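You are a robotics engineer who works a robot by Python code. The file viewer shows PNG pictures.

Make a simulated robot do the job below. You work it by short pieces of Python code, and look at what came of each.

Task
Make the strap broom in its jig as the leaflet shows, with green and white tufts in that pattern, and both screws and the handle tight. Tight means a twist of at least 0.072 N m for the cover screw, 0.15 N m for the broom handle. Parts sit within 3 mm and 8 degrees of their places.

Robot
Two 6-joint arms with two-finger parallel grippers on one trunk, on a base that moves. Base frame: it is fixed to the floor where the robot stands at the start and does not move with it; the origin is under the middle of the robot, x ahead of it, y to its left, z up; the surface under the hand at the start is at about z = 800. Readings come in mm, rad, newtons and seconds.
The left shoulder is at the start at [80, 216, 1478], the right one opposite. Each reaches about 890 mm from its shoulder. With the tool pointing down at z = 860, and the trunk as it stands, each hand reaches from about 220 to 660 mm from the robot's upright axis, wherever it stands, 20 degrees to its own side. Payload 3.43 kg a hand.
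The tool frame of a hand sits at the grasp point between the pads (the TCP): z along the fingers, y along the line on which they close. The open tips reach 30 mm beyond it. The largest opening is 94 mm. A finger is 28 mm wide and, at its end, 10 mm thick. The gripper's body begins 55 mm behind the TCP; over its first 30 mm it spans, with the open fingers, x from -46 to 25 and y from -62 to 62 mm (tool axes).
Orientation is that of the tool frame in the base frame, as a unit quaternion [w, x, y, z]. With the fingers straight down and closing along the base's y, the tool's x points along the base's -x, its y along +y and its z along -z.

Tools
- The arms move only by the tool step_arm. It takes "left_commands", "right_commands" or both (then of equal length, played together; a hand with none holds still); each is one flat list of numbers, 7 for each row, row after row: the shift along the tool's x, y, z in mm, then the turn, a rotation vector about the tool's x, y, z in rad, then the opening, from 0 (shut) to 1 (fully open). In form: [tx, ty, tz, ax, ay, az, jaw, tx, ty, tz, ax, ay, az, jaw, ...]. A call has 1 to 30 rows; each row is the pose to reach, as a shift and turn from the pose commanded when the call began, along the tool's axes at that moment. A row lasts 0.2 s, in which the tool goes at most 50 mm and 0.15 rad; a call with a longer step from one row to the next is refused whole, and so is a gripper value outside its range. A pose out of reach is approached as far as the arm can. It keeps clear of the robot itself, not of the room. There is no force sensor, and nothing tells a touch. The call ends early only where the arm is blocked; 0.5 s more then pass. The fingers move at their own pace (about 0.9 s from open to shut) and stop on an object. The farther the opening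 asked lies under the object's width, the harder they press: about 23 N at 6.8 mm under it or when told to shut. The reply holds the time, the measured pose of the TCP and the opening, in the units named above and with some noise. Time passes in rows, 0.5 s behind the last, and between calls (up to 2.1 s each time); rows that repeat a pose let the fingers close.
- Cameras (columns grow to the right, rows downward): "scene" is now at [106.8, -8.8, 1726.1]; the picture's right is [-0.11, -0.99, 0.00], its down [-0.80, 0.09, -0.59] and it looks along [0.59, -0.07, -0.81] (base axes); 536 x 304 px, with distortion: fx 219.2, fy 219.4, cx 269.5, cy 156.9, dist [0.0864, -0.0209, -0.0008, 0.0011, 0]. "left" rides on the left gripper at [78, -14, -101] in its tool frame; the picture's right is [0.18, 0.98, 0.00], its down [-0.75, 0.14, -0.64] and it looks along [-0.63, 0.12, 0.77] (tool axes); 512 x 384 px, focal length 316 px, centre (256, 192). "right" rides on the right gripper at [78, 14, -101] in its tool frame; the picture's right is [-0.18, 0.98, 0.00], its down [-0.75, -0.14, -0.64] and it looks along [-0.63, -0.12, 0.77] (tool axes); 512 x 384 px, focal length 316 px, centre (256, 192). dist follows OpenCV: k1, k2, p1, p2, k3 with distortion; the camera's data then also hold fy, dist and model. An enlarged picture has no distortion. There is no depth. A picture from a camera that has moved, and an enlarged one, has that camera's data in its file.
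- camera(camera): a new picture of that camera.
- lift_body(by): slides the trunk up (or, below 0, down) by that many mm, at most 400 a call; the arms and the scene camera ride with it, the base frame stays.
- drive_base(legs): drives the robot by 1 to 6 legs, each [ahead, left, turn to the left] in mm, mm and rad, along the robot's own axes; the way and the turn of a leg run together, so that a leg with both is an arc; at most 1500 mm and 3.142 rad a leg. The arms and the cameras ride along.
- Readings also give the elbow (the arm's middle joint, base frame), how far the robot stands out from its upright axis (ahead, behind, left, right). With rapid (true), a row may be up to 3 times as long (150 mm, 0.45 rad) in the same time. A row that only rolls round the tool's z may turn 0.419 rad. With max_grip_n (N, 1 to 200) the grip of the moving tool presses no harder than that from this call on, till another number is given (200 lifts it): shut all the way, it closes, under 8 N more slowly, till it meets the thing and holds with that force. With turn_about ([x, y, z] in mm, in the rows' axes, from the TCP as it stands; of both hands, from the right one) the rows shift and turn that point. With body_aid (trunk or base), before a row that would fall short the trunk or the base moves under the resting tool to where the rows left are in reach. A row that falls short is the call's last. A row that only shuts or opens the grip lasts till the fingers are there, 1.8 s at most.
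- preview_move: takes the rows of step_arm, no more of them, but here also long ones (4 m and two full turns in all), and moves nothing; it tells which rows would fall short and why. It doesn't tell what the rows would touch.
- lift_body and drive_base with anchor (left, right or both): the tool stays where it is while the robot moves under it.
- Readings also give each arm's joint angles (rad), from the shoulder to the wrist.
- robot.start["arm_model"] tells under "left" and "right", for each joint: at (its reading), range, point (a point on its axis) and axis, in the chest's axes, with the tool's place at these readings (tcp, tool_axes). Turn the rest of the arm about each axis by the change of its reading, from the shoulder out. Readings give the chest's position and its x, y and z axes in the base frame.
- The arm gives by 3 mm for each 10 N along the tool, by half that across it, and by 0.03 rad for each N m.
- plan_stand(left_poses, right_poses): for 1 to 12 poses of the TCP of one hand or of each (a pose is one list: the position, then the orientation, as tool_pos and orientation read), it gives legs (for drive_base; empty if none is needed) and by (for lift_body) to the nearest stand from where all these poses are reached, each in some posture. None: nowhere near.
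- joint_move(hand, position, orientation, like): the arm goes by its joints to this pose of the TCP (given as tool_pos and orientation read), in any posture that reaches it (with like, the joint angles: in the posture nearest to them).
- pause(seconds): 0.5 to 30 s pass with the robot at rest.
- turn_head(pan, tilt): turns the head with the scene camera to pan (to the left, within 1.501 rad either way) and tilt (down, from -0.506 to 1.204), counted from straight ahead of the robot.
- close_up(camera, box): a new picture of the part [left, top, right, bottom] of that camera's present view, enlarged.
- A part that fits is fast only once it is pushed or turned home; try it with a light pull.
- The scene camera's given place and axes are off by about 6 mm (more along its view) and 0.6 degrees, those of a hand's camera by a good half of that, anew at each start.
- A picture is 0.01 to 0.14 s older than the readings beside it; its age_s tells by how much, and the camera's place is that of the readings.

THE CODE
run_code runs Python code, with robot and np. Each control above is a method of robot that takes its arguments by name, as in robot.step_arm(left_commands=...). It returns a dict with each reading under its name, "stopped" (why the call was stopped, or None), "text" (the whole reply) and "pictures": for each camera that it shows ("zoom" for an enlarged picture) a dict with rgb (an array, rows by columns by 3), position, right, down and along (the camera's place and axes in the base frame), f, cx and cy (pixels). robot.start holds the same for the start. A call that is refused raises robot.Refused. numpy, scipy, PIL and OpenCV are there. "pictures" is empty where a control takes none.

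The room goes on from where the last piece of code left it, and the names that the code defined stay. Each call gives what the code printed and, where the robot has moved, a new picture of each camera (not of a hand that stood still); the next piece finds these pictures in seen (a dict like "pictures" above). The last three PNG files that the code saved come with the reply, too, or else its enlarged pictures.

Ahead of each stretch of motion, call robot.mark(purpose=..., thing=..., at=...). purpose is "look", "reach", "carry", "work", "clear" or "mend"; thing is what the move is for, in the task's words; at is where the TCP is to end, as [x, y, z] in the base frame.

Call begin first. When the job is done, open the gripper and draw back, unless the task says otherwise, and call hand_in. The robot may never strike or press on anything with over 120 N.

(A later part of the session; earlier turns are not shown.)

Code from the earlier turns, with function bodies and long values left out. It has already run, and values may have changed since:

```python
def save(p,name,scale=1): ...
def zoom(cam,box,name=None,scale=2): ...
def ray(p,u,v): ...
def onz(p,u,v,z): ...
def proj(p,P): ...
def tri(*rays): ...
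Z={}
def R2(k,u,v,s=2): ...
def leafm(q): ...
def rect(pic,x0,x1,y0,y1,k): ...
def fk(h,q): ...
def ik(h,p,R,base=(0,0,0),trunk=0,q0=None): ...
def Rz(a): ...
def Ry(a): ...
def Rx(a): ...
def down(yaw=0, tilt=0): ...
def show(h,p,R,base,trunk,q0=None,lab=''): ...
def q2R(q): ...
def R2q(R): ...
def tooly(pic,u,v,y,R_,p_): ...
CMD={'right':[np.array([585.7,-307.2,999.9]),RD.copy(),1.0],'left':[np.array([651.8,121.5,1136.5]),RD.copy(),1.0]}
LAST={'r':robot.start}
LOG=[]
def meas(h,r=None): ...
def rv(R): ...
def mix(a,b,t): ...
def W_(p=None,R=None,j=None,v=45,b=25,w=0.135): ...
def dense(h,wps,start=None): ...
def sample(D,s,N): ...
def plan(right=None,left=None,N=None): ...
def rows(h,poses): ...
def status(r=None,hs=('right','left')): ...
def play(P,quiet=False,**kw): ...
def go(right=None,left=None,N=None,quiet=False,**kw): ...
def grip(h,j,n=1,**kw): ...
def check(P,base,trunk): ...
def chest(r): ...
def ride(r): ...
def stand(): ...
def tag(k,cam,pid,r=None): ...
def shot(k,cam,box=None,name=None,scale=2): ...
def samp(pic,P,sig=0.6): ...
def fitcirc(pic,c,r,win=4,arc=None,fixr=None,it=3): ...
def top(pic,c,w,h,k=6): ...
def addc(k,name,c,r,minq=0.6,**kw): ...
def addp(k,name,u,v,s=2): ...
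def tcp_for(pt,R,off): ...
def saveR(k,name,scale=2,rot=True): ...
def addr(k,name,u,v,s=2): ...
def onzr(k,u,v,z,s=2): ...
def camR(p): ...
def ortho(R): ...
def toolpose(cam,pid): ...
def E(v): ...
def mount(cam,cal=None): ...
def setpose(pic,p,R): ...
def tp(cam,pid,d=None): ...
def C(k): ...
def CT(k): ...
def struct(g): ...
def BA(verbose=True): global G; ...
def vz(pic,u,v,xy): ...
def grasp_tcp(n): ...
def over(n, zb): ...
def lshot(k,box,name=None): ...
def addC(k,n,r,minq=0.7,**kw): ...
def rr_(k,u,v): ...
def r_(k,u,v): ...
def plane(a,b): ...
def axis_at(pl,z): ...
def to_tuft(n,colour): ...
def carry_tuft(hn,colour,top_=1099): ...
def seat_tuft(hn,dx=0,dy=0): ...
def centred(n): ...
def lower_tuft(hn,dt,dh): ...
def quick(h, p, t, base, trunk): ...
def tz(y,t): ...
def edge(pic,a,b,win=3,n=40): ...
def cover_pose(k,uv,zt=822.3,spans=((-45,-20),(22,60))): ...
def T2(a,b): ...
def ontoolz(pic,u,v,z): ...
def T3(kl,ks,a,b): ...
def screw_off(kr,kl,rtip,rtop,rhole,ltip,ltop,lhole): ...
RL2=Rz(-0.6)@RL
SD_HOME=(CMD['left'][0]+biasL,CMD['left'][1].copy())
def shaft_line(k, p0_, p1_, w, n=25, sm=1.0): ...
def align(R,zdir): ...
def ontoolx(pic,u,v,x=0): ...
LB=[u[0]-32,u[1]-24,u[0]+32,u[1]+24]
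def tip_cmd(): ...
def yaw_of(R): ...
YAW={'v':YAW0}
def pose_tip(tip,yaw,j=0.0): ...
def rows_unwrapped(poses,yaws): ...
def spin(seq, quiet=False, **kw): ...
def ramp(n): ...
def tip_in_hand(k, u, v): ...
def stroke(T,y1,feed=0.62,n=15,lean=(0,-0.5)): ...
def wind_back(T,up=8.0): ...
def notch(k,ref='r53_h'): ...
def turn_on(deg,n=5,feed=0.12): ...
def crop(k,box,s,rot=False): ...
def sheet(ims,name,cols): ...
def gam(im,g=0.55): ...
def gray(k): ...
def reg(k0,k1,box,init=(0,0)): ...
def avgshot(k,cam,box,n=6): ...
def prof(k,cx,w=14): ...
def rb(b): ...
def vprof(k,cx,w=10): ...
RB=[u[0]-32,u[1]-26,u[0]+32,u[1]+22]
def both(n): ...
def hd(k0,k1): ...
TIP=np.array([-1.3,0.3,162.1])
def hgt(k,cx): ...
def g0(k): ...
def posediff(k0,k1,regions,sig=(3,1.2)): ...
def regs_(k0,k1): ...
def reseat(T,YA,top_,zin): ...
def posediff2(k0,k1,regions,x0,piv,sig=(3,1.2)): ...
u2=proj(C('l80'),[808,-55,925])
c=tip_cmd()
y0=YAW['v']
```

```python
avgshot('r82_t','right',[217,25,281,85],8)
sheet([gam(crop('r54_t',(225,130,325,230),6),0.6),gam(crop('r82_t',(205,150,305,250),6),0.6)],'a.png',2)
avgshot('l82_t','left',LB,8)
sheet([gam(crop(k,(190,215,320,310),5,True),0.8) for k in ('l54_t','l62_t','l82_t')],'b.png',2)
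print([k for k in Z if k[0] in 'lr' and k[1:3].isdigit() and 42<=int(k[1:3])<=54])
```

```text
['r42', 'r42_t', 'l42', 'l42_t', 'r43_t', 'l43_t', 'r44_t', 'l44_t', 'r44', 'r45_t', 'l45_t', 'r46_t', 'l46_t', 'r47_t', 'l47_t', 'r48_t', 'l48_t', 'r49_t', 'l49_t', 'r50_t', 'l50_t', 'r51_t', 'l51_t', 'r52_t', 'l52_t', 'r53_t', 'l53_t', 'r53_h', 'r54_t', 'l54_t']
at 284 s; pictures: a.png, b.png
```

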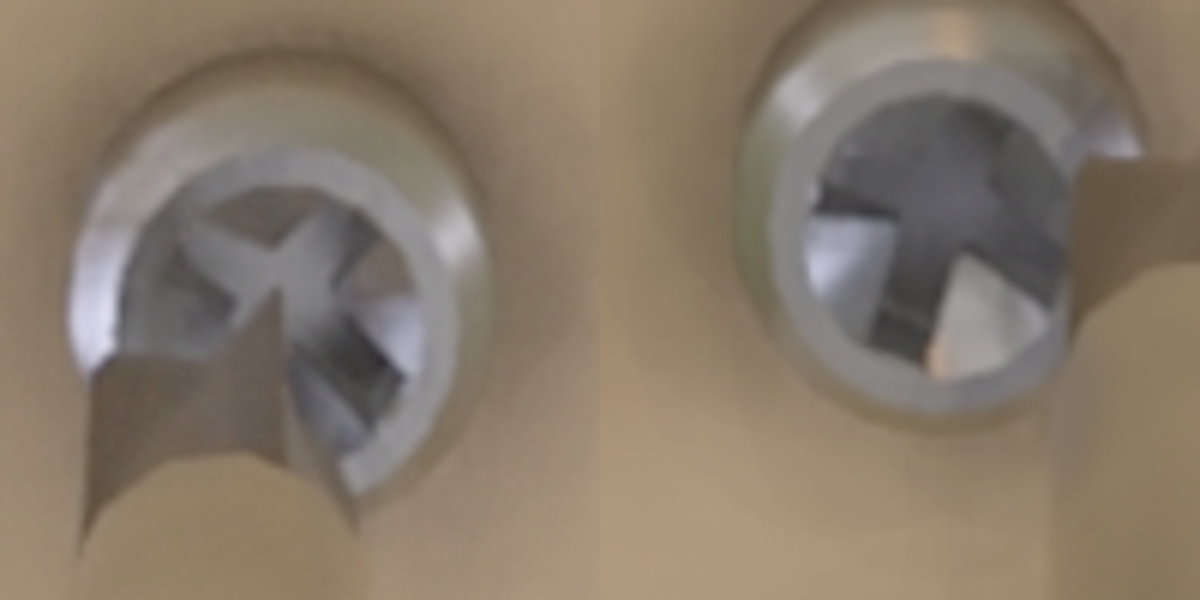

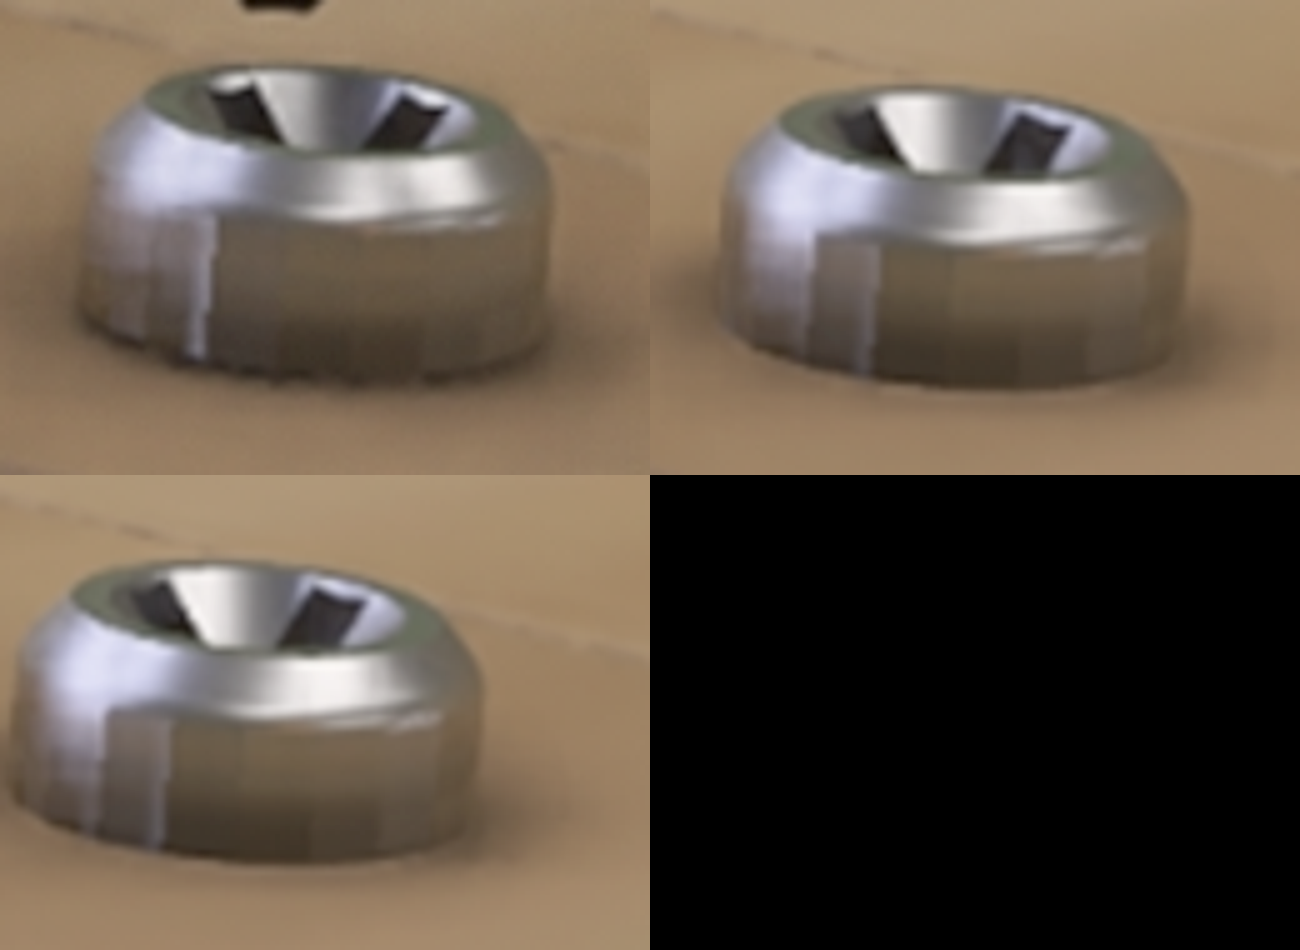

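```python
print(RL2, SD_HOME[0], LAST['r']['stands out'])
print('bases so far',sorted({tuple(np.round(r['robot x, y, heading'],2)) for r,c in LOG if 'robot x, y, heading' in r})[-4:])
ax=np.array([10.7,204.5,-14.1]); ax/=np.linalg.norm(ax)
def Rx_(x):
    z=np.array([0,0,-1.]); z-=x*(x@z); z/=np.linalg.norm(z); return np.c_[x,np.cross(z,x),z]
RS=Rx_(ax); hx=np.array([606.3-623.1,-85.3+355.6,819.7-822]); hx/=np.linalg.norm(hx); RH=Rx_(hx)
qL=np.array(LAST['r']['left_joint angles']); qR=np.array(LAST['r']['right_joint angles']); print(qL)
for b in ((171,-231,-0.11),(160,-215,-0.11),(150,-200,-0.14),(150,-190,-0.2),(165,-240,0.0)):
    print('base',b)
    q=show('left',[712,-226,836],RS,b,31,qL,'sd')
    q=show('left',[612,-213,835],RH,b,31,q,'handle')
    for yw in (-45,-30):
        for z in (1108,1150):
            R=down(yw,90); show('left',np.array([821,-205,z])-R[:,2]*14,R,b,31,q,'up%d'%yw)
    for z in (1202,1228): show('right',[818,-204,z],down(60,0),b,31,qR,'top')
```

```text
[[ 0.06  1.   -0.  ]
 [ 1.   -0.06 -0.07]
 [-0.07  0.   -1.  ]] [ 714.87 -228.73  833.75] [755.0, 379.0, 337.0, 340.0]
bases so far [(np.float64(265.1), np.float64(-152.8), np.float64(-0.0)), (np.float64(265.2), np.float64(-152.9), np.float64(-0.0)), (np.float64(265.2), np.float64(-152.8), np.float64(-0.0)), (np.float64(265.2), np.float64(-152.7), np.float64(-0.0))]
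[-0.09  0.34  0.    1.27  0.64 -1.31 -1.17]
base (171, -231, -0.11)
sd [ 712 -226  836] err 0.0 q [-0.29  0.49  0.    0.65  0.07 -1.12 -1.25] minmargin 0.62 j3
handle [ 612 -213  835] err 0.0 q [-0.39  0.14  0.    1.18  0.01 -1.32 -1.01] minmargin 0.69 j5
up-45 [ 811.1 -195.1 1108. ] err 0.0 q [ 0.05  0.11  0.    1.44  1.6  -0.72 -1.61] minmargin 1.13 j3
up-45 [ 811.1 -195.1 1150. ] err 0.0 q [ 0.05  0.1   0.    1.58  1.45 -0.73 -1.4 ] minmargin 0.98 j3
up-30 [ 808.88 -198.   1108.  ] err 0.0 q [-0.08  0.03  0.    1.54  1.59 -0.33 -1.59] minmargin 1.03 j3
up-30 [ 808.88 -198.   1150.  ] err 0.0 q [-0.08  0.02  0.    1.68  1.22 -0.35 -1.2 ] minmargin 0.89 j3
top [ 818 -204 1202] err 0.0 q [-0.51  1.01  0.    0.86  0.   -1.87 -0.65] minmargin 0.14 j5
top [ 818 -204 1228] err 0.0 q [-0.51  1.04  0.    0.89  0.   -1.93 -0.65] minmargin 0.08 j5
base (160, -215, -0.11)
sd [ 712 -226  836] err 0.0 q [-0.31  0.6   0.    0.44  0.07 -1.02 -1.24] minmargin 0.41 j3
handle [ 612 -213  835] err 0.0 q [-0.42  0.19  0.    1.11  0.01 -1.3  -0.99] minmargin 0.71 j5
up-45 [ 811.1 -195.1 1108. ] err 0.0 q [ 0.01  0.14  0.    1.39  1.61 -0.69 -1.62] minmargin 1.17 j3
up-45 [ 811.1 -195.1 1150. ] err 0.0 q [ 0.01  0.13  0.    1.54  1.45 -0.69 -1.41] minmargin 1.03 j3
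up-30 [ 808.88 -198.   1108.  ] err 0.0 q [-0.12  0.07  0.    1.49  1.62 -0.29 -1.62] minmargin 1.07 j3
up-30 [ 808.88 -198.   1150.  ] err 0.0 q [-0.12  0.06  0.    1.63  1.2  -0.32 -1.18] minmargin 0.93 j3
top [ 818 -204 1202] err 0.0 q [-0.48  1.03  0.    0.82  0.   -1.85 -0.68] minmargin 0.16 j5
top [ 818 -204 1228] err 0.0 q [-0.48  1.06  0.    0.85  0.   -1.91 -0.68] minmargin 0.10 j5
base (150, -200, -0.14)
sd [ 712 -226  836] err 1.5 q [-0.3   0.72  0.    0.22  0.08 -0.91 -1.23] minmargin 0.18 j3
handle [ 612 -213  835] err 0.0 q [-0.41  1.01  0.   -0.63  0.02 -0.38 -0.98] minmargin -0.66 j3
up-45 [ 811.1 -195.1 1108. ] err 0.0 q [ 0.01  1.23  0.   -0.94 -0.68  1.34  0.18] minmargin -0.97 j3
up-45 [ 811.1 -195.1 1150. ] err 0.0 q [ 0.01  1.35  0.   -1.08 -0.67  1.36  0.17] minmargin -1.12 j3
up-30 [ 808.88 -198.   1108.  ] err 0.0 q [-0.12  1.24  0.   -1.03 -0.27  1.37  0.06] minmargin -1.07 j3
up-30 [ 808.88 -198.   1150.  ] err 0.0 q [-0.12  1.36  0.   -1.17 -0.27  1.39  0.05] minmargin -1.21 j3
top [ 818 -204 1202] err 0.0 q [-0.48  1.09  0.    0.7   0.   -1.79 -0.7 ] minmargin 0.22 j5
top [ 818 -204 1228] err 0.0 q [-0.48  1.11  0.    0.74  0.   -1.85 -0.7 ] minmargin 0.16 j5
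base (150, -190, -0.2)
sd [ 712 -226  836] err 0.0 q [-0.26  0.59  0.    0.46  0.07 -1.03 -1.2 ] minmargin 0.43 j3
handle [ 612 -213  835] err 0.0 q [-0.37  0.2   0.    1.1   0.01 -1.3  -0.94] minmargin 0.71 j5
up-45 [ 811.1 -195.1 1108. ] err 0.0 q [ 0.06  0.13  0.    1.42  1.61 -0.65 -1.62] minmargin 1.15 j3
up-45 [ 811.1 -195.1 1150. ] err 0.0 q [ 0.06  0.12  0.    1.56  1.43 -0.65 -1.39] minmargin 1.00 j3
up-30 [ 808.88 -198.   1108.  ] err 0.0 q [-0.07  0.05  0.    1.5   1.62 -0.25 -1.62] minmargin 1.06 j3
up-30 [ 808.88 -198.   1150.  ] err 0.0 q [-0.07  0.05  0.    1.64  1.13 -0.28 -1.11] minmargin 0.92 j3
top [ 818 -204 1202] err 0.0 q [-0.53  1.16  0.    0.55  0.   -1.71 -0.72] minmargin 0.30 j5
top [ 818 -204 1228] err 0.0 q [-0.53  1.18  0.    0.6   0.   -1.78 -0.72] minmargin 0.23 j5
base (165, -240, 0.0)
sd [ 712 -226  836] err 2.9 q [-0.38  0.72  0.    0.22  0.08 -0.91 -1.29] minmargin 0.18 j3
handle [ 612 -213  835] err 0.0 q [-0.47  1.01  0.   -0.63  0.02 -0.38 -1.06] minmargin -0.67 j3
up-45 [ 811.1 -195.1 1108. ] err 0.0 q [-0.06  1.22  0.   -0.89 -0.75  1.32  0.22] minmargin -0.93 j3
up-45 [ 811.1 -195.1 1150. ] err 0.0 q [-0.06  1.35  0.   -1.04 -0.75  1.34  0.21] minmargin -1.08 j3
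up-30 [ 808.88 -198.   1108.  ] err 0.0 q [-0.18  1.24  0.   -1.   -0.35  1.35  0.08] minmargin -1.04 j3
up-30 [ 808.88 -198.   1150.  ] err 0.0 q [-0.18  1.36  0.   -1.15 -0.35  1.37  0.07] minmargin -1.18 j3
top [ 818 -204 1202] err 0.0 q [-0.41  0.95  0.    0.99  0.   -1.94 -0.63] minmargin 0.07 j5
top [ 818 -204 1228] err 0.0 q [-0.41  0.98  0.    1.02  0.   -1.99 -0.63] minmargin 0.01 j5
at 284 s; pictures: none, as the robot has not moved
```

```python
TH=np.array([808.3,-72.0,1000.0]); pR,RR,_=pose_tip(TH,90)
RLh=down(-45,90); tipT=TH+[3,-1,-3]
pLfin=tipT+[0,0,110.5]-RLh[:,2]*22-np.array([2.5,-2.5,-1.5]); pLpre=pLfin-RLh[:,2]*48
p0=CMD['right'][0]
P=plan(right=[W_(p0+[0,4,30],down(-10,0),0.0,v=25,b=14),W_(pR,RR,0.0,v=30)],left=[W_(pLpre,RLh,0.62,v=25)])
check(P,*stand())
print(np.round([p+R@TIP for p,R,j in P['right']]))
print(pLpre,pLfin)
```

```text
right 15 rows; worst margin 0.13 j5 at [ 818.44 -218.18 1163.14] err 0.0 max dq 0.10 end q [-0.29  0.96  0.    0.85  0.   -1.8  -1.27]
left 15 rows; worst margin 0.71 j5 at [ 722.73    9.26 1004.12] err 0.0 max dq 0.11 end q [-0.12  0.18  0.    1.35  1.62 -0.67 -1.63]
[[ 827. -327.  984.]
 [ 826. -315. 1001.]
 [ 825. -295. 1002.]
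 [ 824. -276. 1001.]
 [ 822. -256. 1001.]
 [ 821. -237. 1001.]
 [ 819. -217. 1001.]
 [ 818. -198. 1001.]
 [ 816. -178. 1001.]
 [ 815. -159. 1001.]
 [ 814. -140. 1000.]
 [ 812. -120. 1000.]
 [ 811. -101. 1000.]
 [ 809.  -82. 1000.]
 [ 808.  -72. 1000.]]
[ 759.3  -21.  1109. ] [ 793.24  -54.94 1109.  ]
at 284 s; pictures: none, as the robot has not moved
```

```python
robot.mark(purpose='carry',thing='screwdriver to the left hand',at=[float(x) for x in pR])
play(P); YAW['v']=90
shot('l83','left',None); saveR('l83','a.png'); shot('r83','right',None,'b.png')
```

```text
right pos [ 812.   -74.7 1159.3] d [ 3.4 -1.4 -2.8] drot [-0.16  0.   -0.16] w 33.2 q [-0.293, 0.963, 0.0, 0.831, -0.003, -1.792, -1.272]
left pos [ 761.5  -24.7 1107.5] d [ 2.2 -3.7 -1.5] drot [ 0.23  0.34 -0.33] w 57.7 q [-0.122, 0.187, 0.0, 1.346, 1.607, -0.672, -1.623]
t 287.7 trunk [-839.0, 1.0] stopped None
at 288 s; pictures: scene, right, left, a.png, b.png
```

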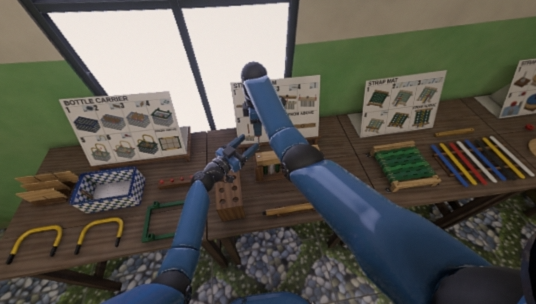

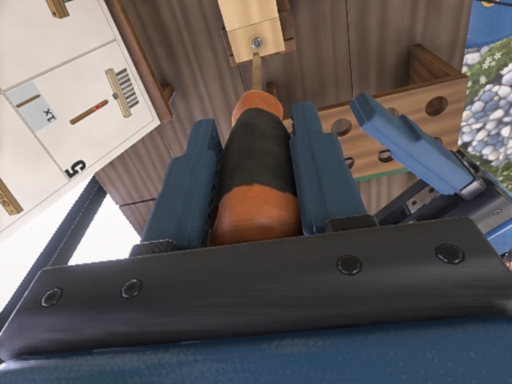

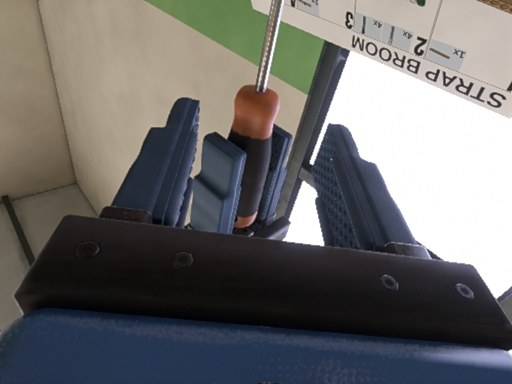

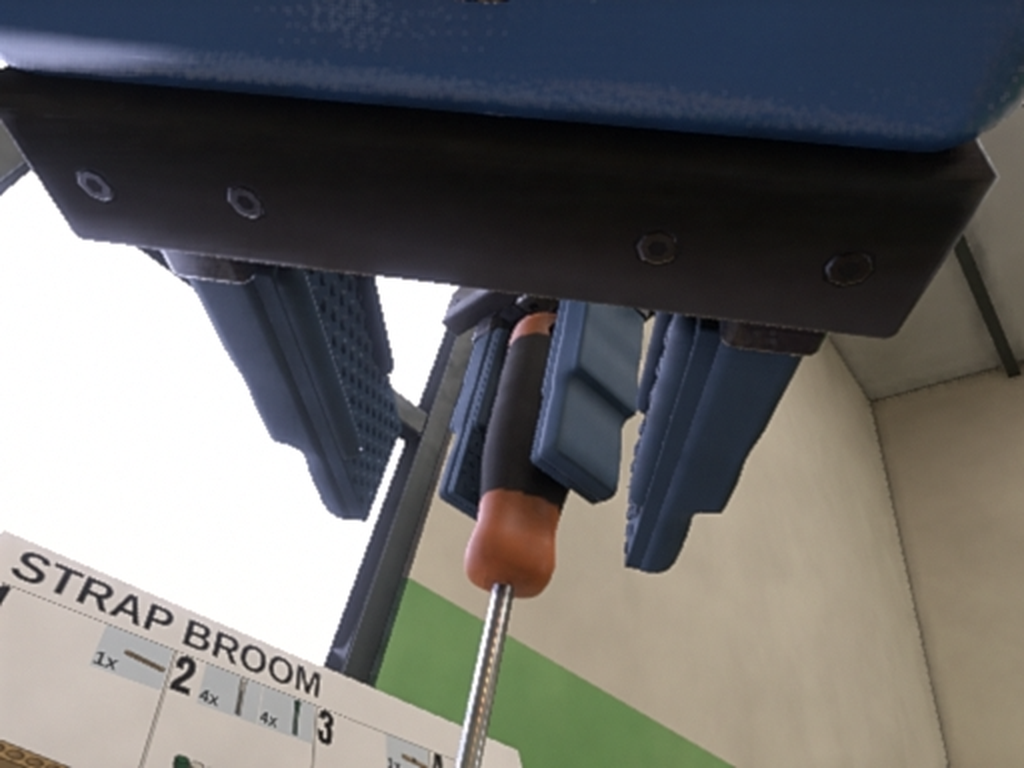

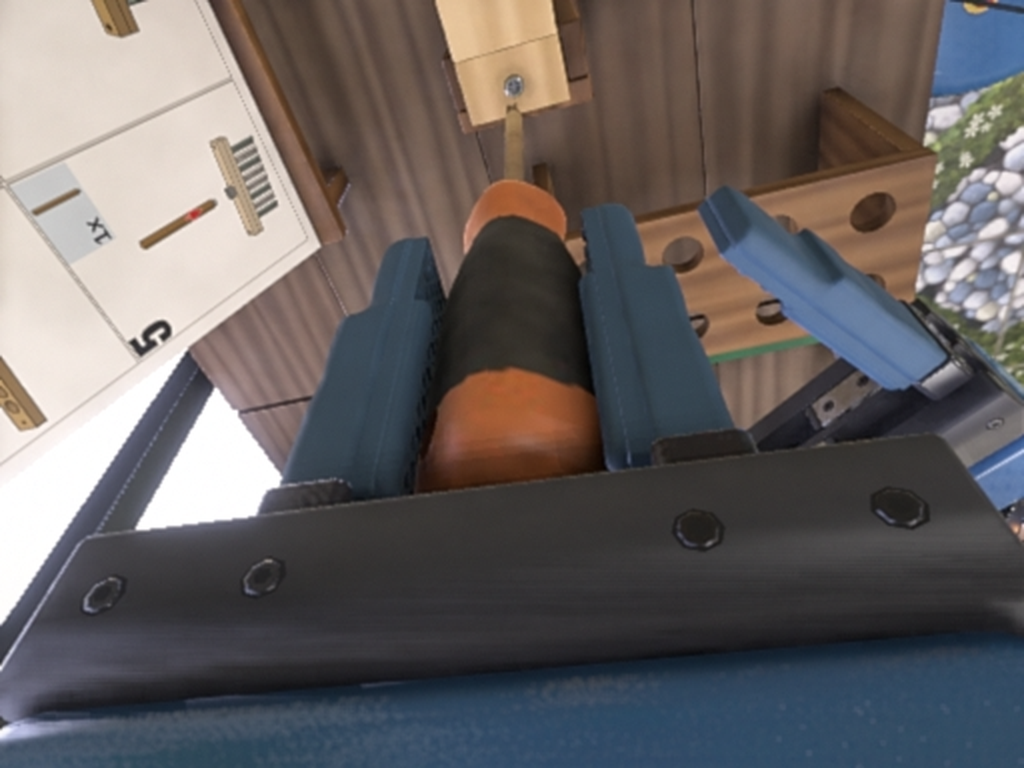

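```python
pr,Rr=tp('right',Z['r83']['pid']); pl,Rl=tp('left',Z['l83']['pid'])
J=pr+Rr@np.array([-0.3,0.1,60.0]); Jl=Rl.T@(J-pl); print('junction by readings',Jl, 'pixel',proj(CT('l83'),Jl))
o,d=ray(CT('l83'),260.5,90.0); print('ray at same z',o+d*(Jl[2]-o[2])/d[2])
# collar width gives the distance
shot('l83_c','left',[215,50,305,150]); saveR('l83_c','a.png')
o1,d1=ray(CT('l83'),512-465/2,384-560/2); o2,d2=ray(CT('l83'),512-556/2,384-568/2)
an=np.arccos(d1@d2/np.linalg.norm(d1)/np.linalg.norm(d2)); dist=13.25/np.sin(an/2); dm=d1/np.linalg.norm(d1)+d2/np.linalg.norm(d2); dm/=np.linalg.norm(dm); print('collar centre',o1+dm*dist)
```

```text
junction by readings [ 7.17  0.81 71.21] pixel [260.88  91.19]
ray at same z [ 7.81  0.46 71.21]
collar centre [ 0.26 -0.22 71.49]
at 288 s; pictures: a.png
```

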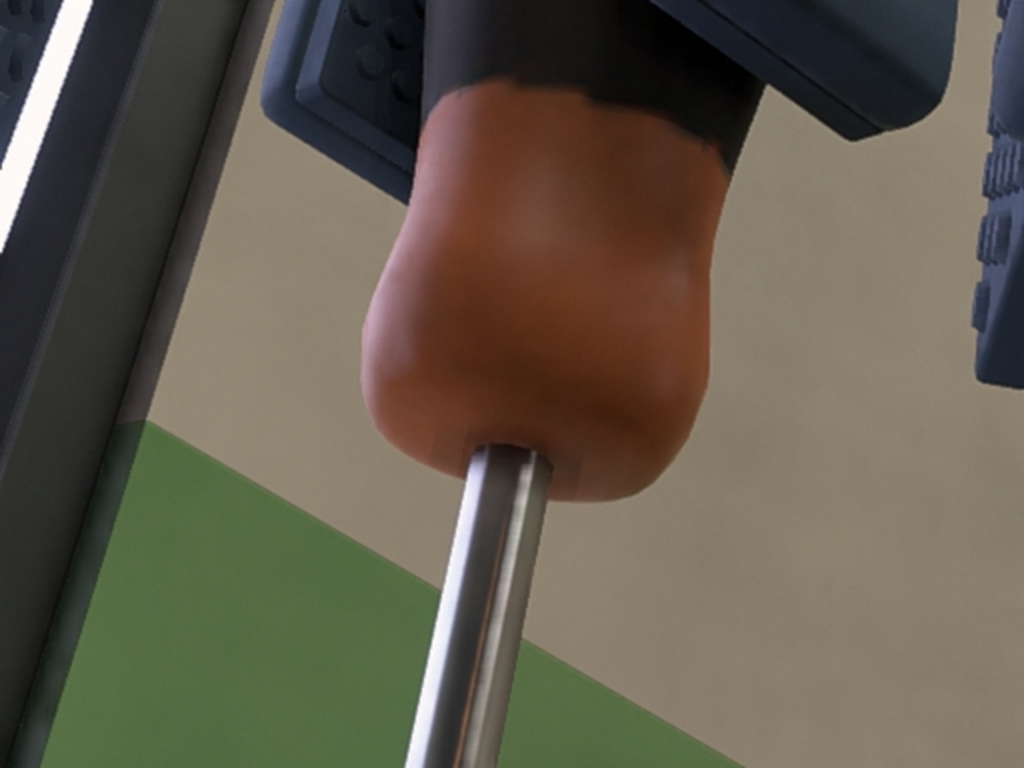

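```python
pL=CMD['left'][0]+RLh@np.array([-1.5,0.4,50.3])
robot.mark(purpose='reach',thing='screwdriver collar',at=[float(x) for x in pL])
go(left=[W_(pL,RLh,0.45,v=16)])
grip('left',0.0)
shot('l84','left',None); saveR('l84','a.png')
```

```text
left pos [ 797.9  -61.  1108.4] d [ 2.75 -4.71 -2.1 ] drot [-0.   -0.   -0.23] w 42.5 q [-0.19, 0.318, 0.0, 1.164, 1.7, -0.609, -1.731]
t 289.7 trunk [-839.0, 1.0] stopped None
left pos [ 798.   -60.5 1109.2] d [ 2.85 -4.21 -1.3 ] drot [ 0.15 -0.06 -0.44] w 26.7 q [-0.192, 0.316, 0.0, 1.166, 1.696, -0.611, -1.726]
t 290.2 trunk [-839.0, 1.0] stopped None
at 290 s; pictures: scene, left, a.png
```

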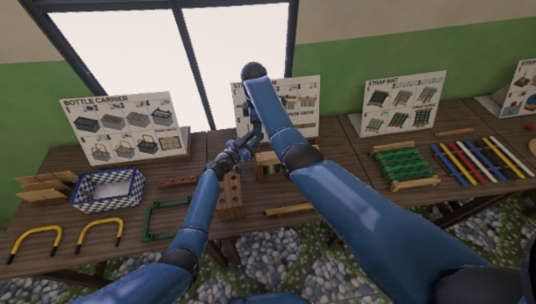

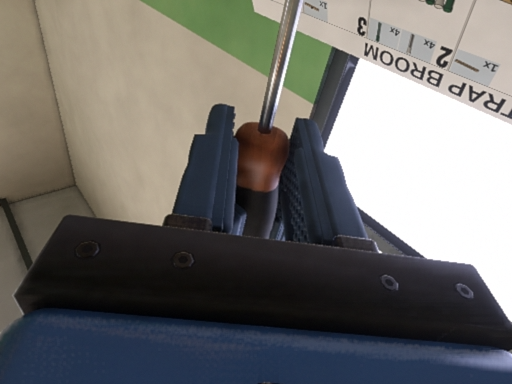

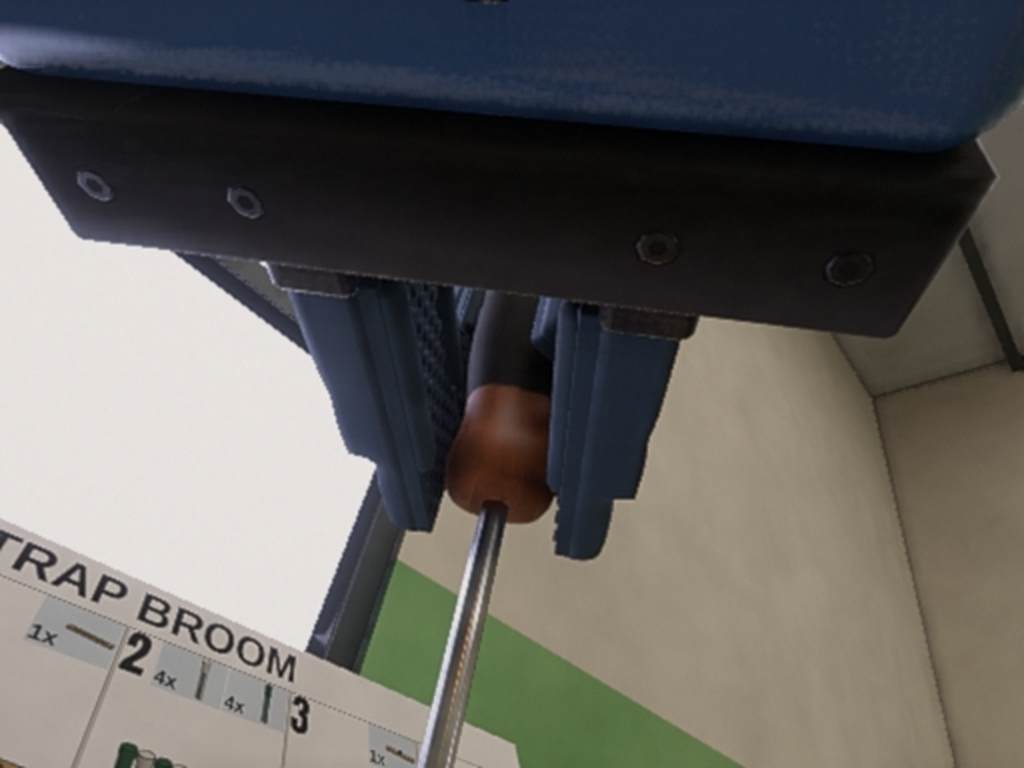

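```python
p0=CMD['right'][0]; pR2=p0+[3,-75,22]
robot.mark(purpose='clear',thing='screwdriver',at=[float(x) for x in pR2])
grip('right',0.58)
P=plan(right=[W_(pR2,RR,0.62,v=22)]); check(P,*stand()); play(P)
shot('l85','left',None)
sheet([crop('l84',(130,100,380,384),2,True),crop('l85',(130,100,380,384),2,True)],'a.png',2)
print(LAST['r']['robot x, y, heading'], stand())
```

```text
right pos [ 810.9  -74.  1158.5] d [ 2.3 -0.7 -3.6] drot [-0.08 -0.08 -0.16] w 54.3 q [-0.293, 0.962, 0.0, 0.829, -0.003, -1.792, -1.274]
t 291.2 trunk [-839.0, 1.0] stopped None
right 5 rows; worst margin 0.09 j5 at [ 811.6 -148.3 1184.1] err 0.0 max dq 0.05 end q [-0.18  0.91  0.    1.01  0.   -1.92 -1.39]
right pos [ 814.6 -150.7 1181.5] d [ 3.  -2.4 -2.6] drot [-0.08 -0.08 -0.16] w 57.9 q [-0.175, 0.916, 0.0, 0.997, -0.003, -1.909, -1.393]
t 293.2 trunk [-839.0, 1.0] stopped None
[122.8, -44.3, 0.003] ((np.float64(119.89999999999999), np.float64(-44.6), np.float64(0.00329998802107827)), np.float64(29.699999999999818))
at 293 s; pictures: scene, right, left, a.png
```

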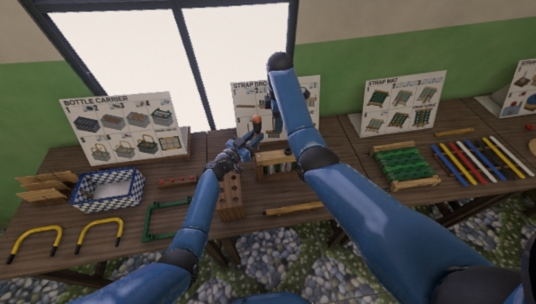

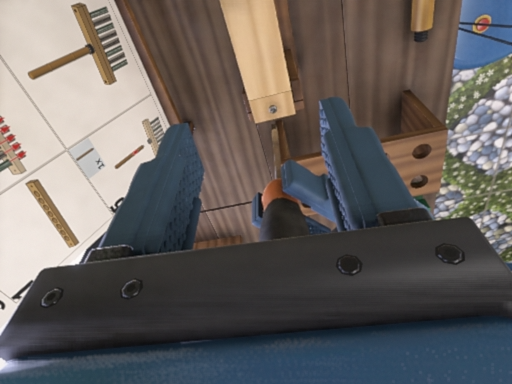

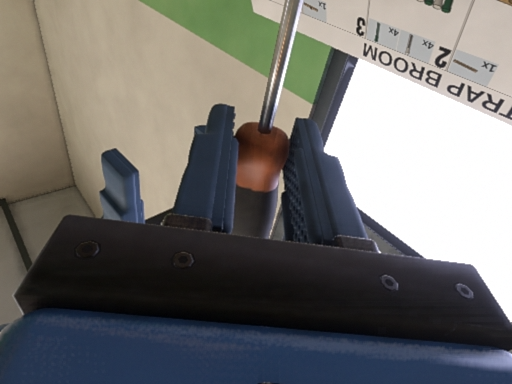

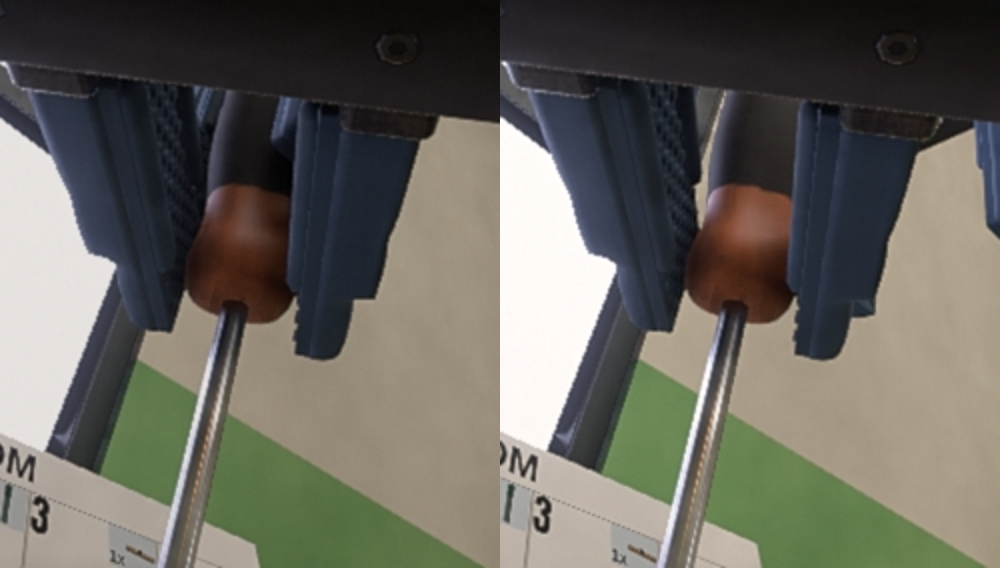

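```python
robot.mark(purpose='carry',thing='screwdriver back to its place',at=[825,-340,1109])
ride(robot.drive_base(legs=[[55.5,-169.6,-0.163]]))
print(stand())
shot('s86','scene',None,'a.png',2); shot('r86','right',None,'b.png')
```

```text
chest [ 163.  -220.1 1508.1] yaw -9.04411226652852 robot [158.3, -219.1, -0.155] out [742.0, 349.0, 355.0, 345.0]
right pos [ 830.5 -436.8 1180.1] d [ 2.09 -3.47 -5.  ] drot [-0.01 -0.16 -0.17] w 57.9 q [-0.175, 0.915, 0.0, 0.995, -0.003, -1.908, -1.391]
left pos [ 827.5 -343.1 1108.2] d [ 0.56 -3.23 -3.3 ] drot [ 0.11  0.04 -0.38] w 26.6 q [-0.19, 0.316, 0.0, 1.166, 1.696, -0.611, -1.726]
t 295.3 trunk [-839.0, 1.0] stopped None
((np.float64(162.3), np.float64(-220.1), np.float64(-0.15784953697092963)), np.float64(30.699999999999818))
at 295 s; pictures: scene, right, left, a.png, b.png
```

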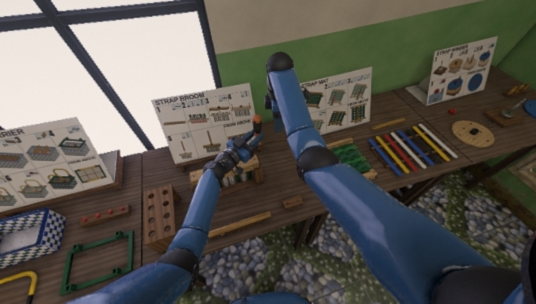

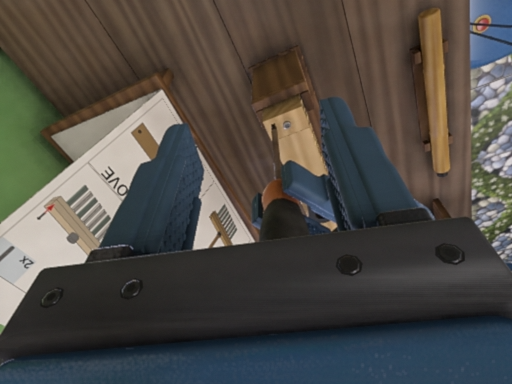

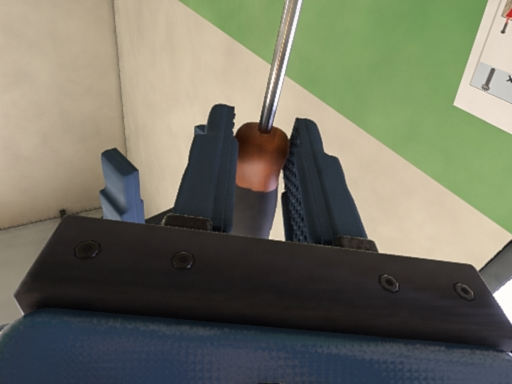

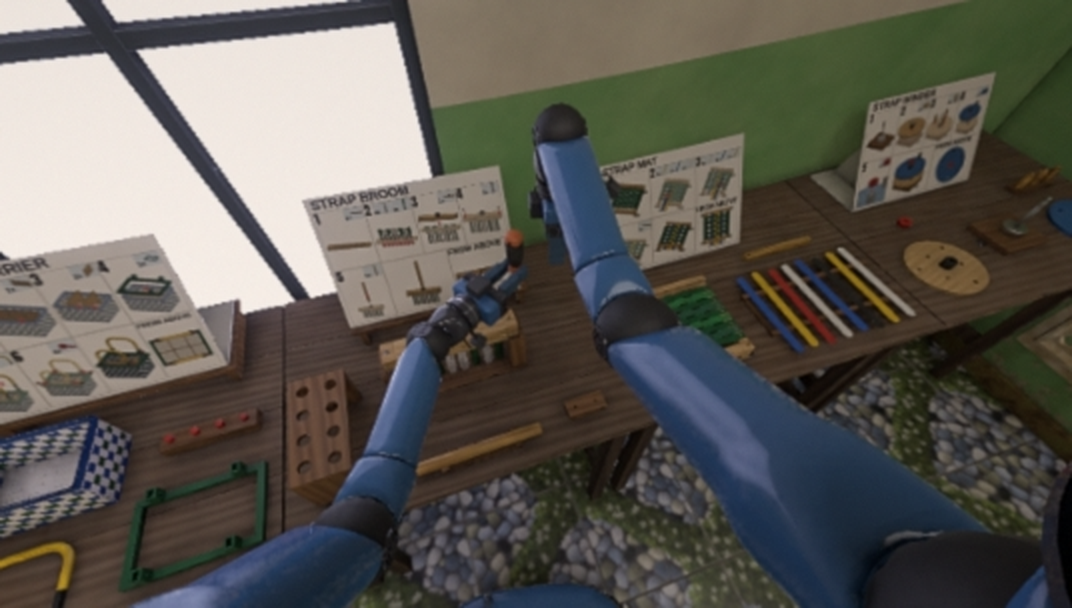

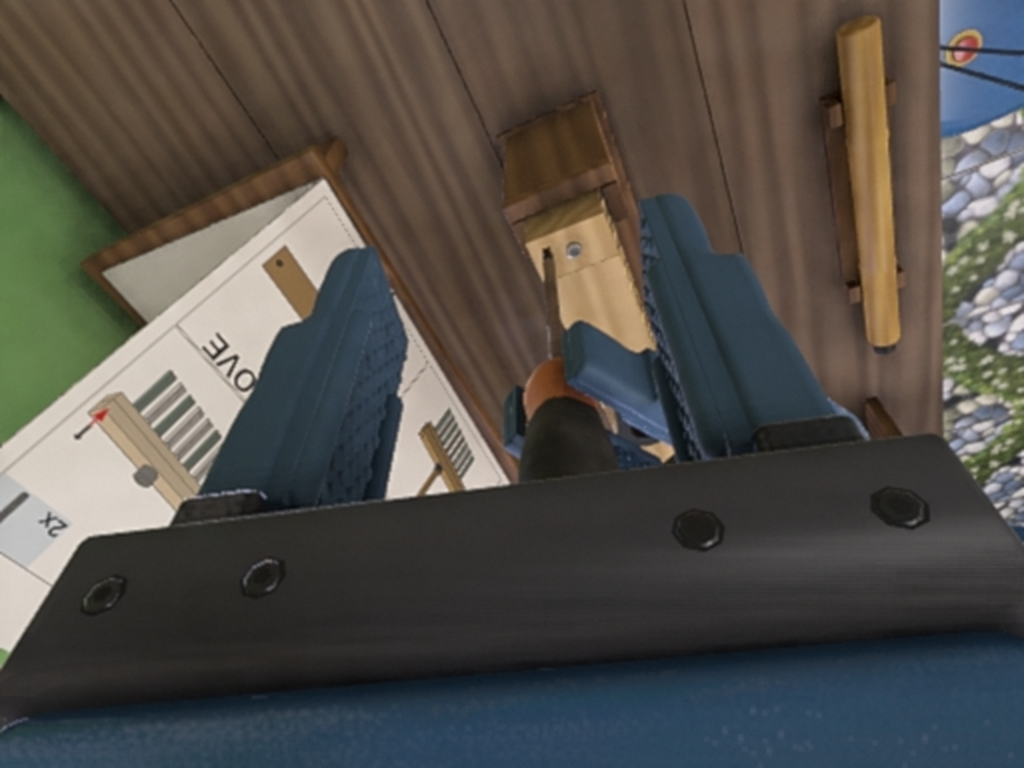

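```python
c=C('r86')
print(2*proj(c,[[831,-337,962],[623.1,-355.6,822],[606.3,-85.3,819.7],[605.3,-69.6,818]]))
print(onz(c,573/2,250/2,962))
biasL=np.array([1.0,-3.0,-2.5])
pS=np.array([715.4,-220.2,812.6])-RS@np.array([9,0.3,21]); print(pS)
pS_c=pS-biasL
R0=CMD['left'][1]; Rm=E(0.62*rv(RS@R0.T))@R0
P=plan(left=[W_(np.array([722,-262,1020.]),Rm,0.0,v=30,b=60),W_(pS_c+[0,0,60],RS,0.0,v=35,b=20),W_(pS_c+[0,0,14],RS,0.0,v=22)])
check(P,*stand())
pts={'tip':[112,0,21],'butt':[-93,0,21],'cam':[100,-14,-95],'b1':[25,62,-55],'b2':[-46,62,-55],'b3':[25,-62,-55],'b4':[-46,-62,-55]}
def clear(P,pts,h='left'):
    for n,q in pts.items():
        X=np.array([p+R@np.array(q,float) for p,R,j in P[h]])
        xn=811.6+(-73.4-X[:,1])*0.0717-30
        d=np.linalg.norm(np.c_[np.clip(np.maximum(xn-X[:,0],X[:,0]-xn-60),0,None),np.clip(np.maximum(-365-X[:,1],X[:,1]+48),0,None),np.clip(X[:,2]-np.where(abs(X[:,1]+205)<25,978,962),0,None)],axis=1)
        print(n,'jig %.0f'%d.min(),'at',np.round(X[d.argmin()]),'lowest %.0f'%X[:,2].min())
clear(P,pts)
```

```text
[[574.06 249.34]
 [864.23  18.7 ]
 [885.05 335.37]
 [885.16 347.25]]
[ 831.67 -336.81  962.  ]
[ 714.71 -227.71  834.17]
left 15 rows; worst margin 0.58 j5 at [ 716.52 -237.35  938.48] err 0.0 max dq 0.25 end q [-0.25  0.46  0.    0.76  0.07 -1.19 -1.24]
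tip jig 7 at [ 794. -297.  968.] lowest 822
butt jig 78 at [ 724. -339.  980.] lowest 836
cam jig 64 at [ 753. -258. 1011.] lowest 939
b1 jig 14 at [ 777. -199.  915.] lowest 904
b2 jig 22 at [ 773. -270.  942.] lowest 909
b3 jig 136 at [ 737. -323. 1082.] lowest 904
b4 jig 145 at [ 650. -266.  971.] lowest 909
at 295 s; pictures: none, as the robot has not moved
```

```python
pS_c=pS-biasL+[-4,0,0]
P=plan(left=[W_(np.array([705,-262,1040.]),Rm,0.0,v=30,b=60),W_(pS_c+[-3,0,70],RS,0.0,v=35,b=20),W_(pS_c+[0,0,12],RS,0.0,v=22)])
check(P,*stand()); clear(P,pts)
robot.mark(purpose='carry',thing='screwdriver back to its place',at=[float(x) for x in pS_c])
play(P)
shot('l87','left',None,'a.png'); shot('r87','right',None,'b.png')
```

```text
left 16 rows; worst margin 0.53 j5 at [ 706.02 -239.68  960.2 ] err 0.0 max dq 0.25 end q [-0.26  0.45  0.    0.77  0.07 -1.2  -1.23]
tip jig 16 at [ 790. -299.  975.] lowest 820
butt jig 91 at [ 709. -335.  967.] lowest 834
cam jig 66 at [ 752. -259. 1012.] lowest 937
b1 jig 18 at [ 773. -199.  902.] lowest 902
b2 jig 26 at [ 769. -270.  907.] lowest 907
b3 jig 137 at [ 736. -323. 1084.] lowest 902
b4 jig 150 at [ 646. -264.  907.] lowest 907
left pos [ 710.4 -225.5  846.8] d [ 0.69 -0.79 -1.87] drot [-0.11  0.06 -0.17] w 26.6 q [-0.262, 0.463, 0.0, 0.742, 0.073, -1.18, -1.236]
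t 299.5 trunk [-839.0, 1.0] stopped None
at 300 s; pictures: scene, right, left, a.png, b.png
```

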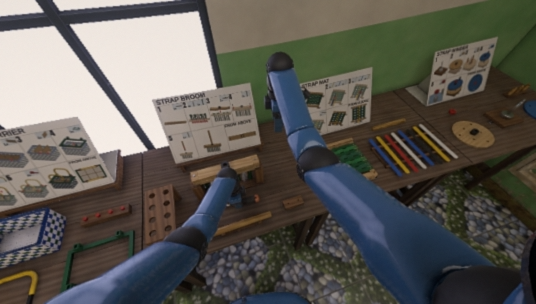

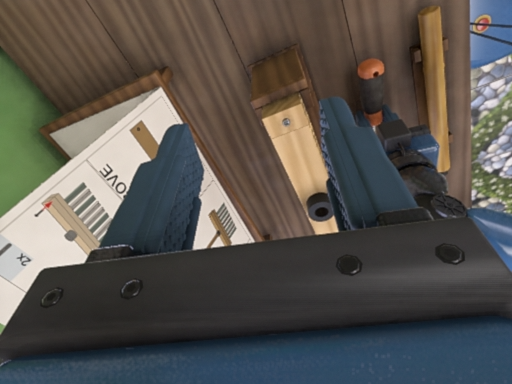

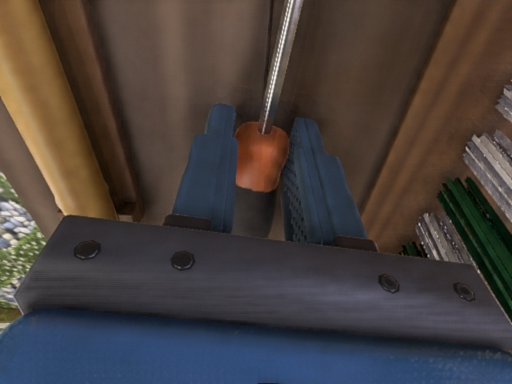

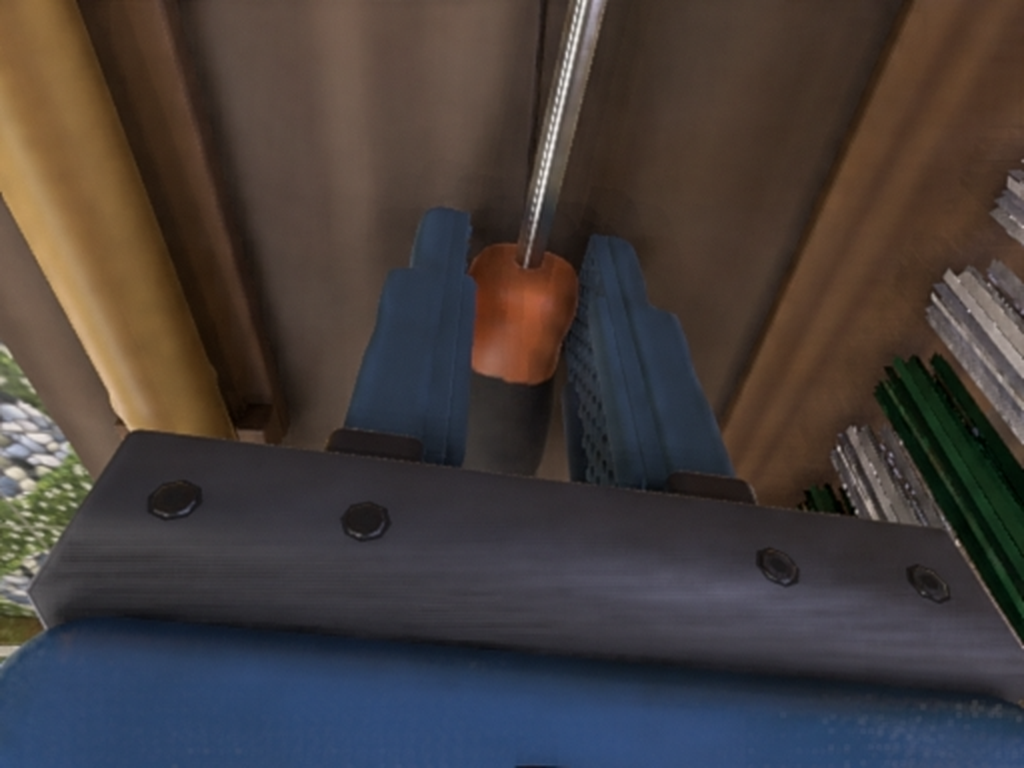

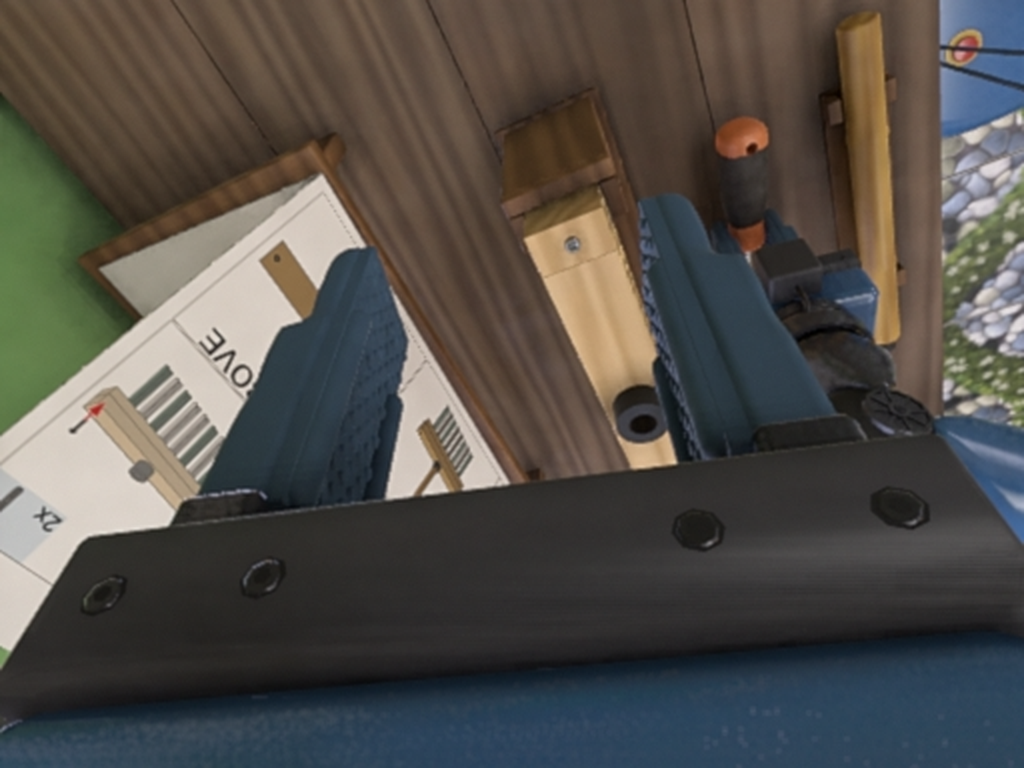

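```python
p1=CMD['left'][0]+[0,0,-12.8]
go(left=[W_(p1,RS,0.0,v=5.5)])
robot.mark(purpose='clear',thing='screwdriver',at=[float(x) for x in p1+[0,0,45]])
grip('left',0.5)
shot('l88','left',None,'a.png')
```

```text
left pos [ 710.5 -226.   833.8] d [ 0.79 -1.29 -2.07] drot [-0.19  0.14 -0.17] w 26.6 q [-0.26, 0.499, 0.0, 0.632, 0.075, -1.11, -1.241]
t 300.5 trunk [-839.0, 1.0] stopped None
left pos [ 710.9 -226.4  833.7] d [ 1.19 -1.69 -2.17] drot [ 0.29 -0.04 -0.33] w 46.7 q [-0.265, 0.504, 0.0, 0.623, 0.066, -1.107, -1.234]
t 301.2 trunk [-839.0, 1.0] stopped None
at 301 s; pictures: scene, left, a.png
```

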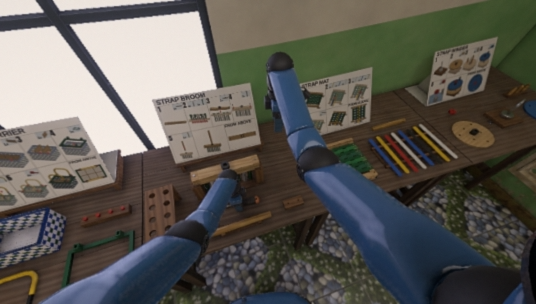

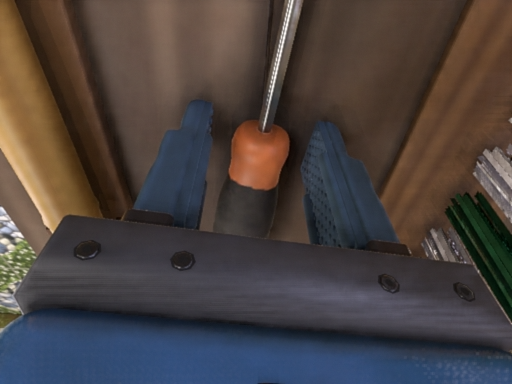

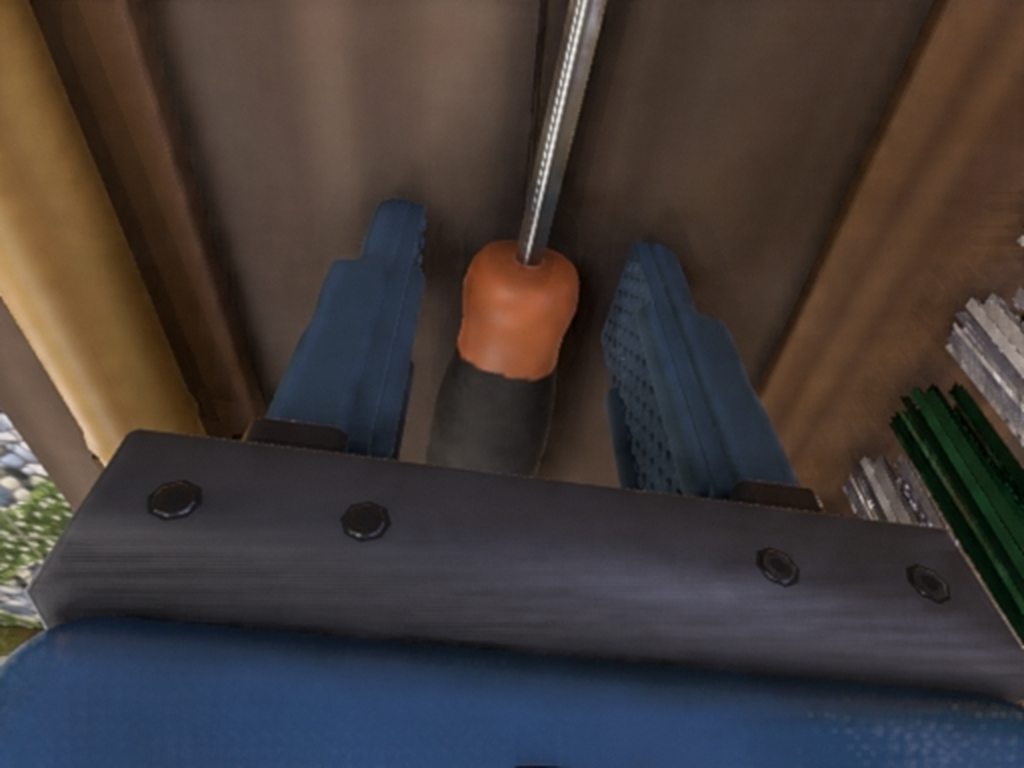

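```python
biasL=np.array([1.0,-1.3,-2.0])
SH=np.array([606.3,-85.3,819.7]); GH=SH-hx*132
pH=GH-RH[:,2]*17-biasL; print(GH,pH)
robot.mark(purpose='reach',thing='broom handle',at=[float(x) for x in pH])
p0=CMD['left'][0]
P=plan(left=[W_(p0+[-2,0,52],RS,0.52,v=25,b=16),W_(pH+[0,0,40],RH,0.55,v=28)])
check(P,*stand()); print(np.round([p for p,R,j in P['left']]))
play(P)
shot('l89','left',None,'a.png'); shot('r89','right',None,'b.png')
```

```text
[ 614.49 -217.04  820.82] [ 613.48 -215.6   839.82]
left 7 rows; worst margin 0.53 j5 at [ 613.48 -215.6   879.82] err 0.0 max dq 0.15 end q [-0.37  0.12  0.    1.36  0.01 -1.47 -0.98]
[[ 709. -225.  847.]
 [ 708. -225.  869.]
 [ 698. -224.  886.]
 [ 674. -221.  885.]
 [ 650. -219.  883.]
 [ 626. -217.  881.]
 [ 613. -216.  880.]]
left pos [ 613.8 -215.   877.9] d [ 0.32  0.6  -1.92] drot [ 0.24  0.1  -0.32] w 51.7 q [-0.368, 0.12, 0.0, 1.349, 0.003, -1.466, -0.988]
t 303.4 trunk [-839.0, 1.0] stopped None
at 303 s; pictures: scene, left, a.png, b.png
```

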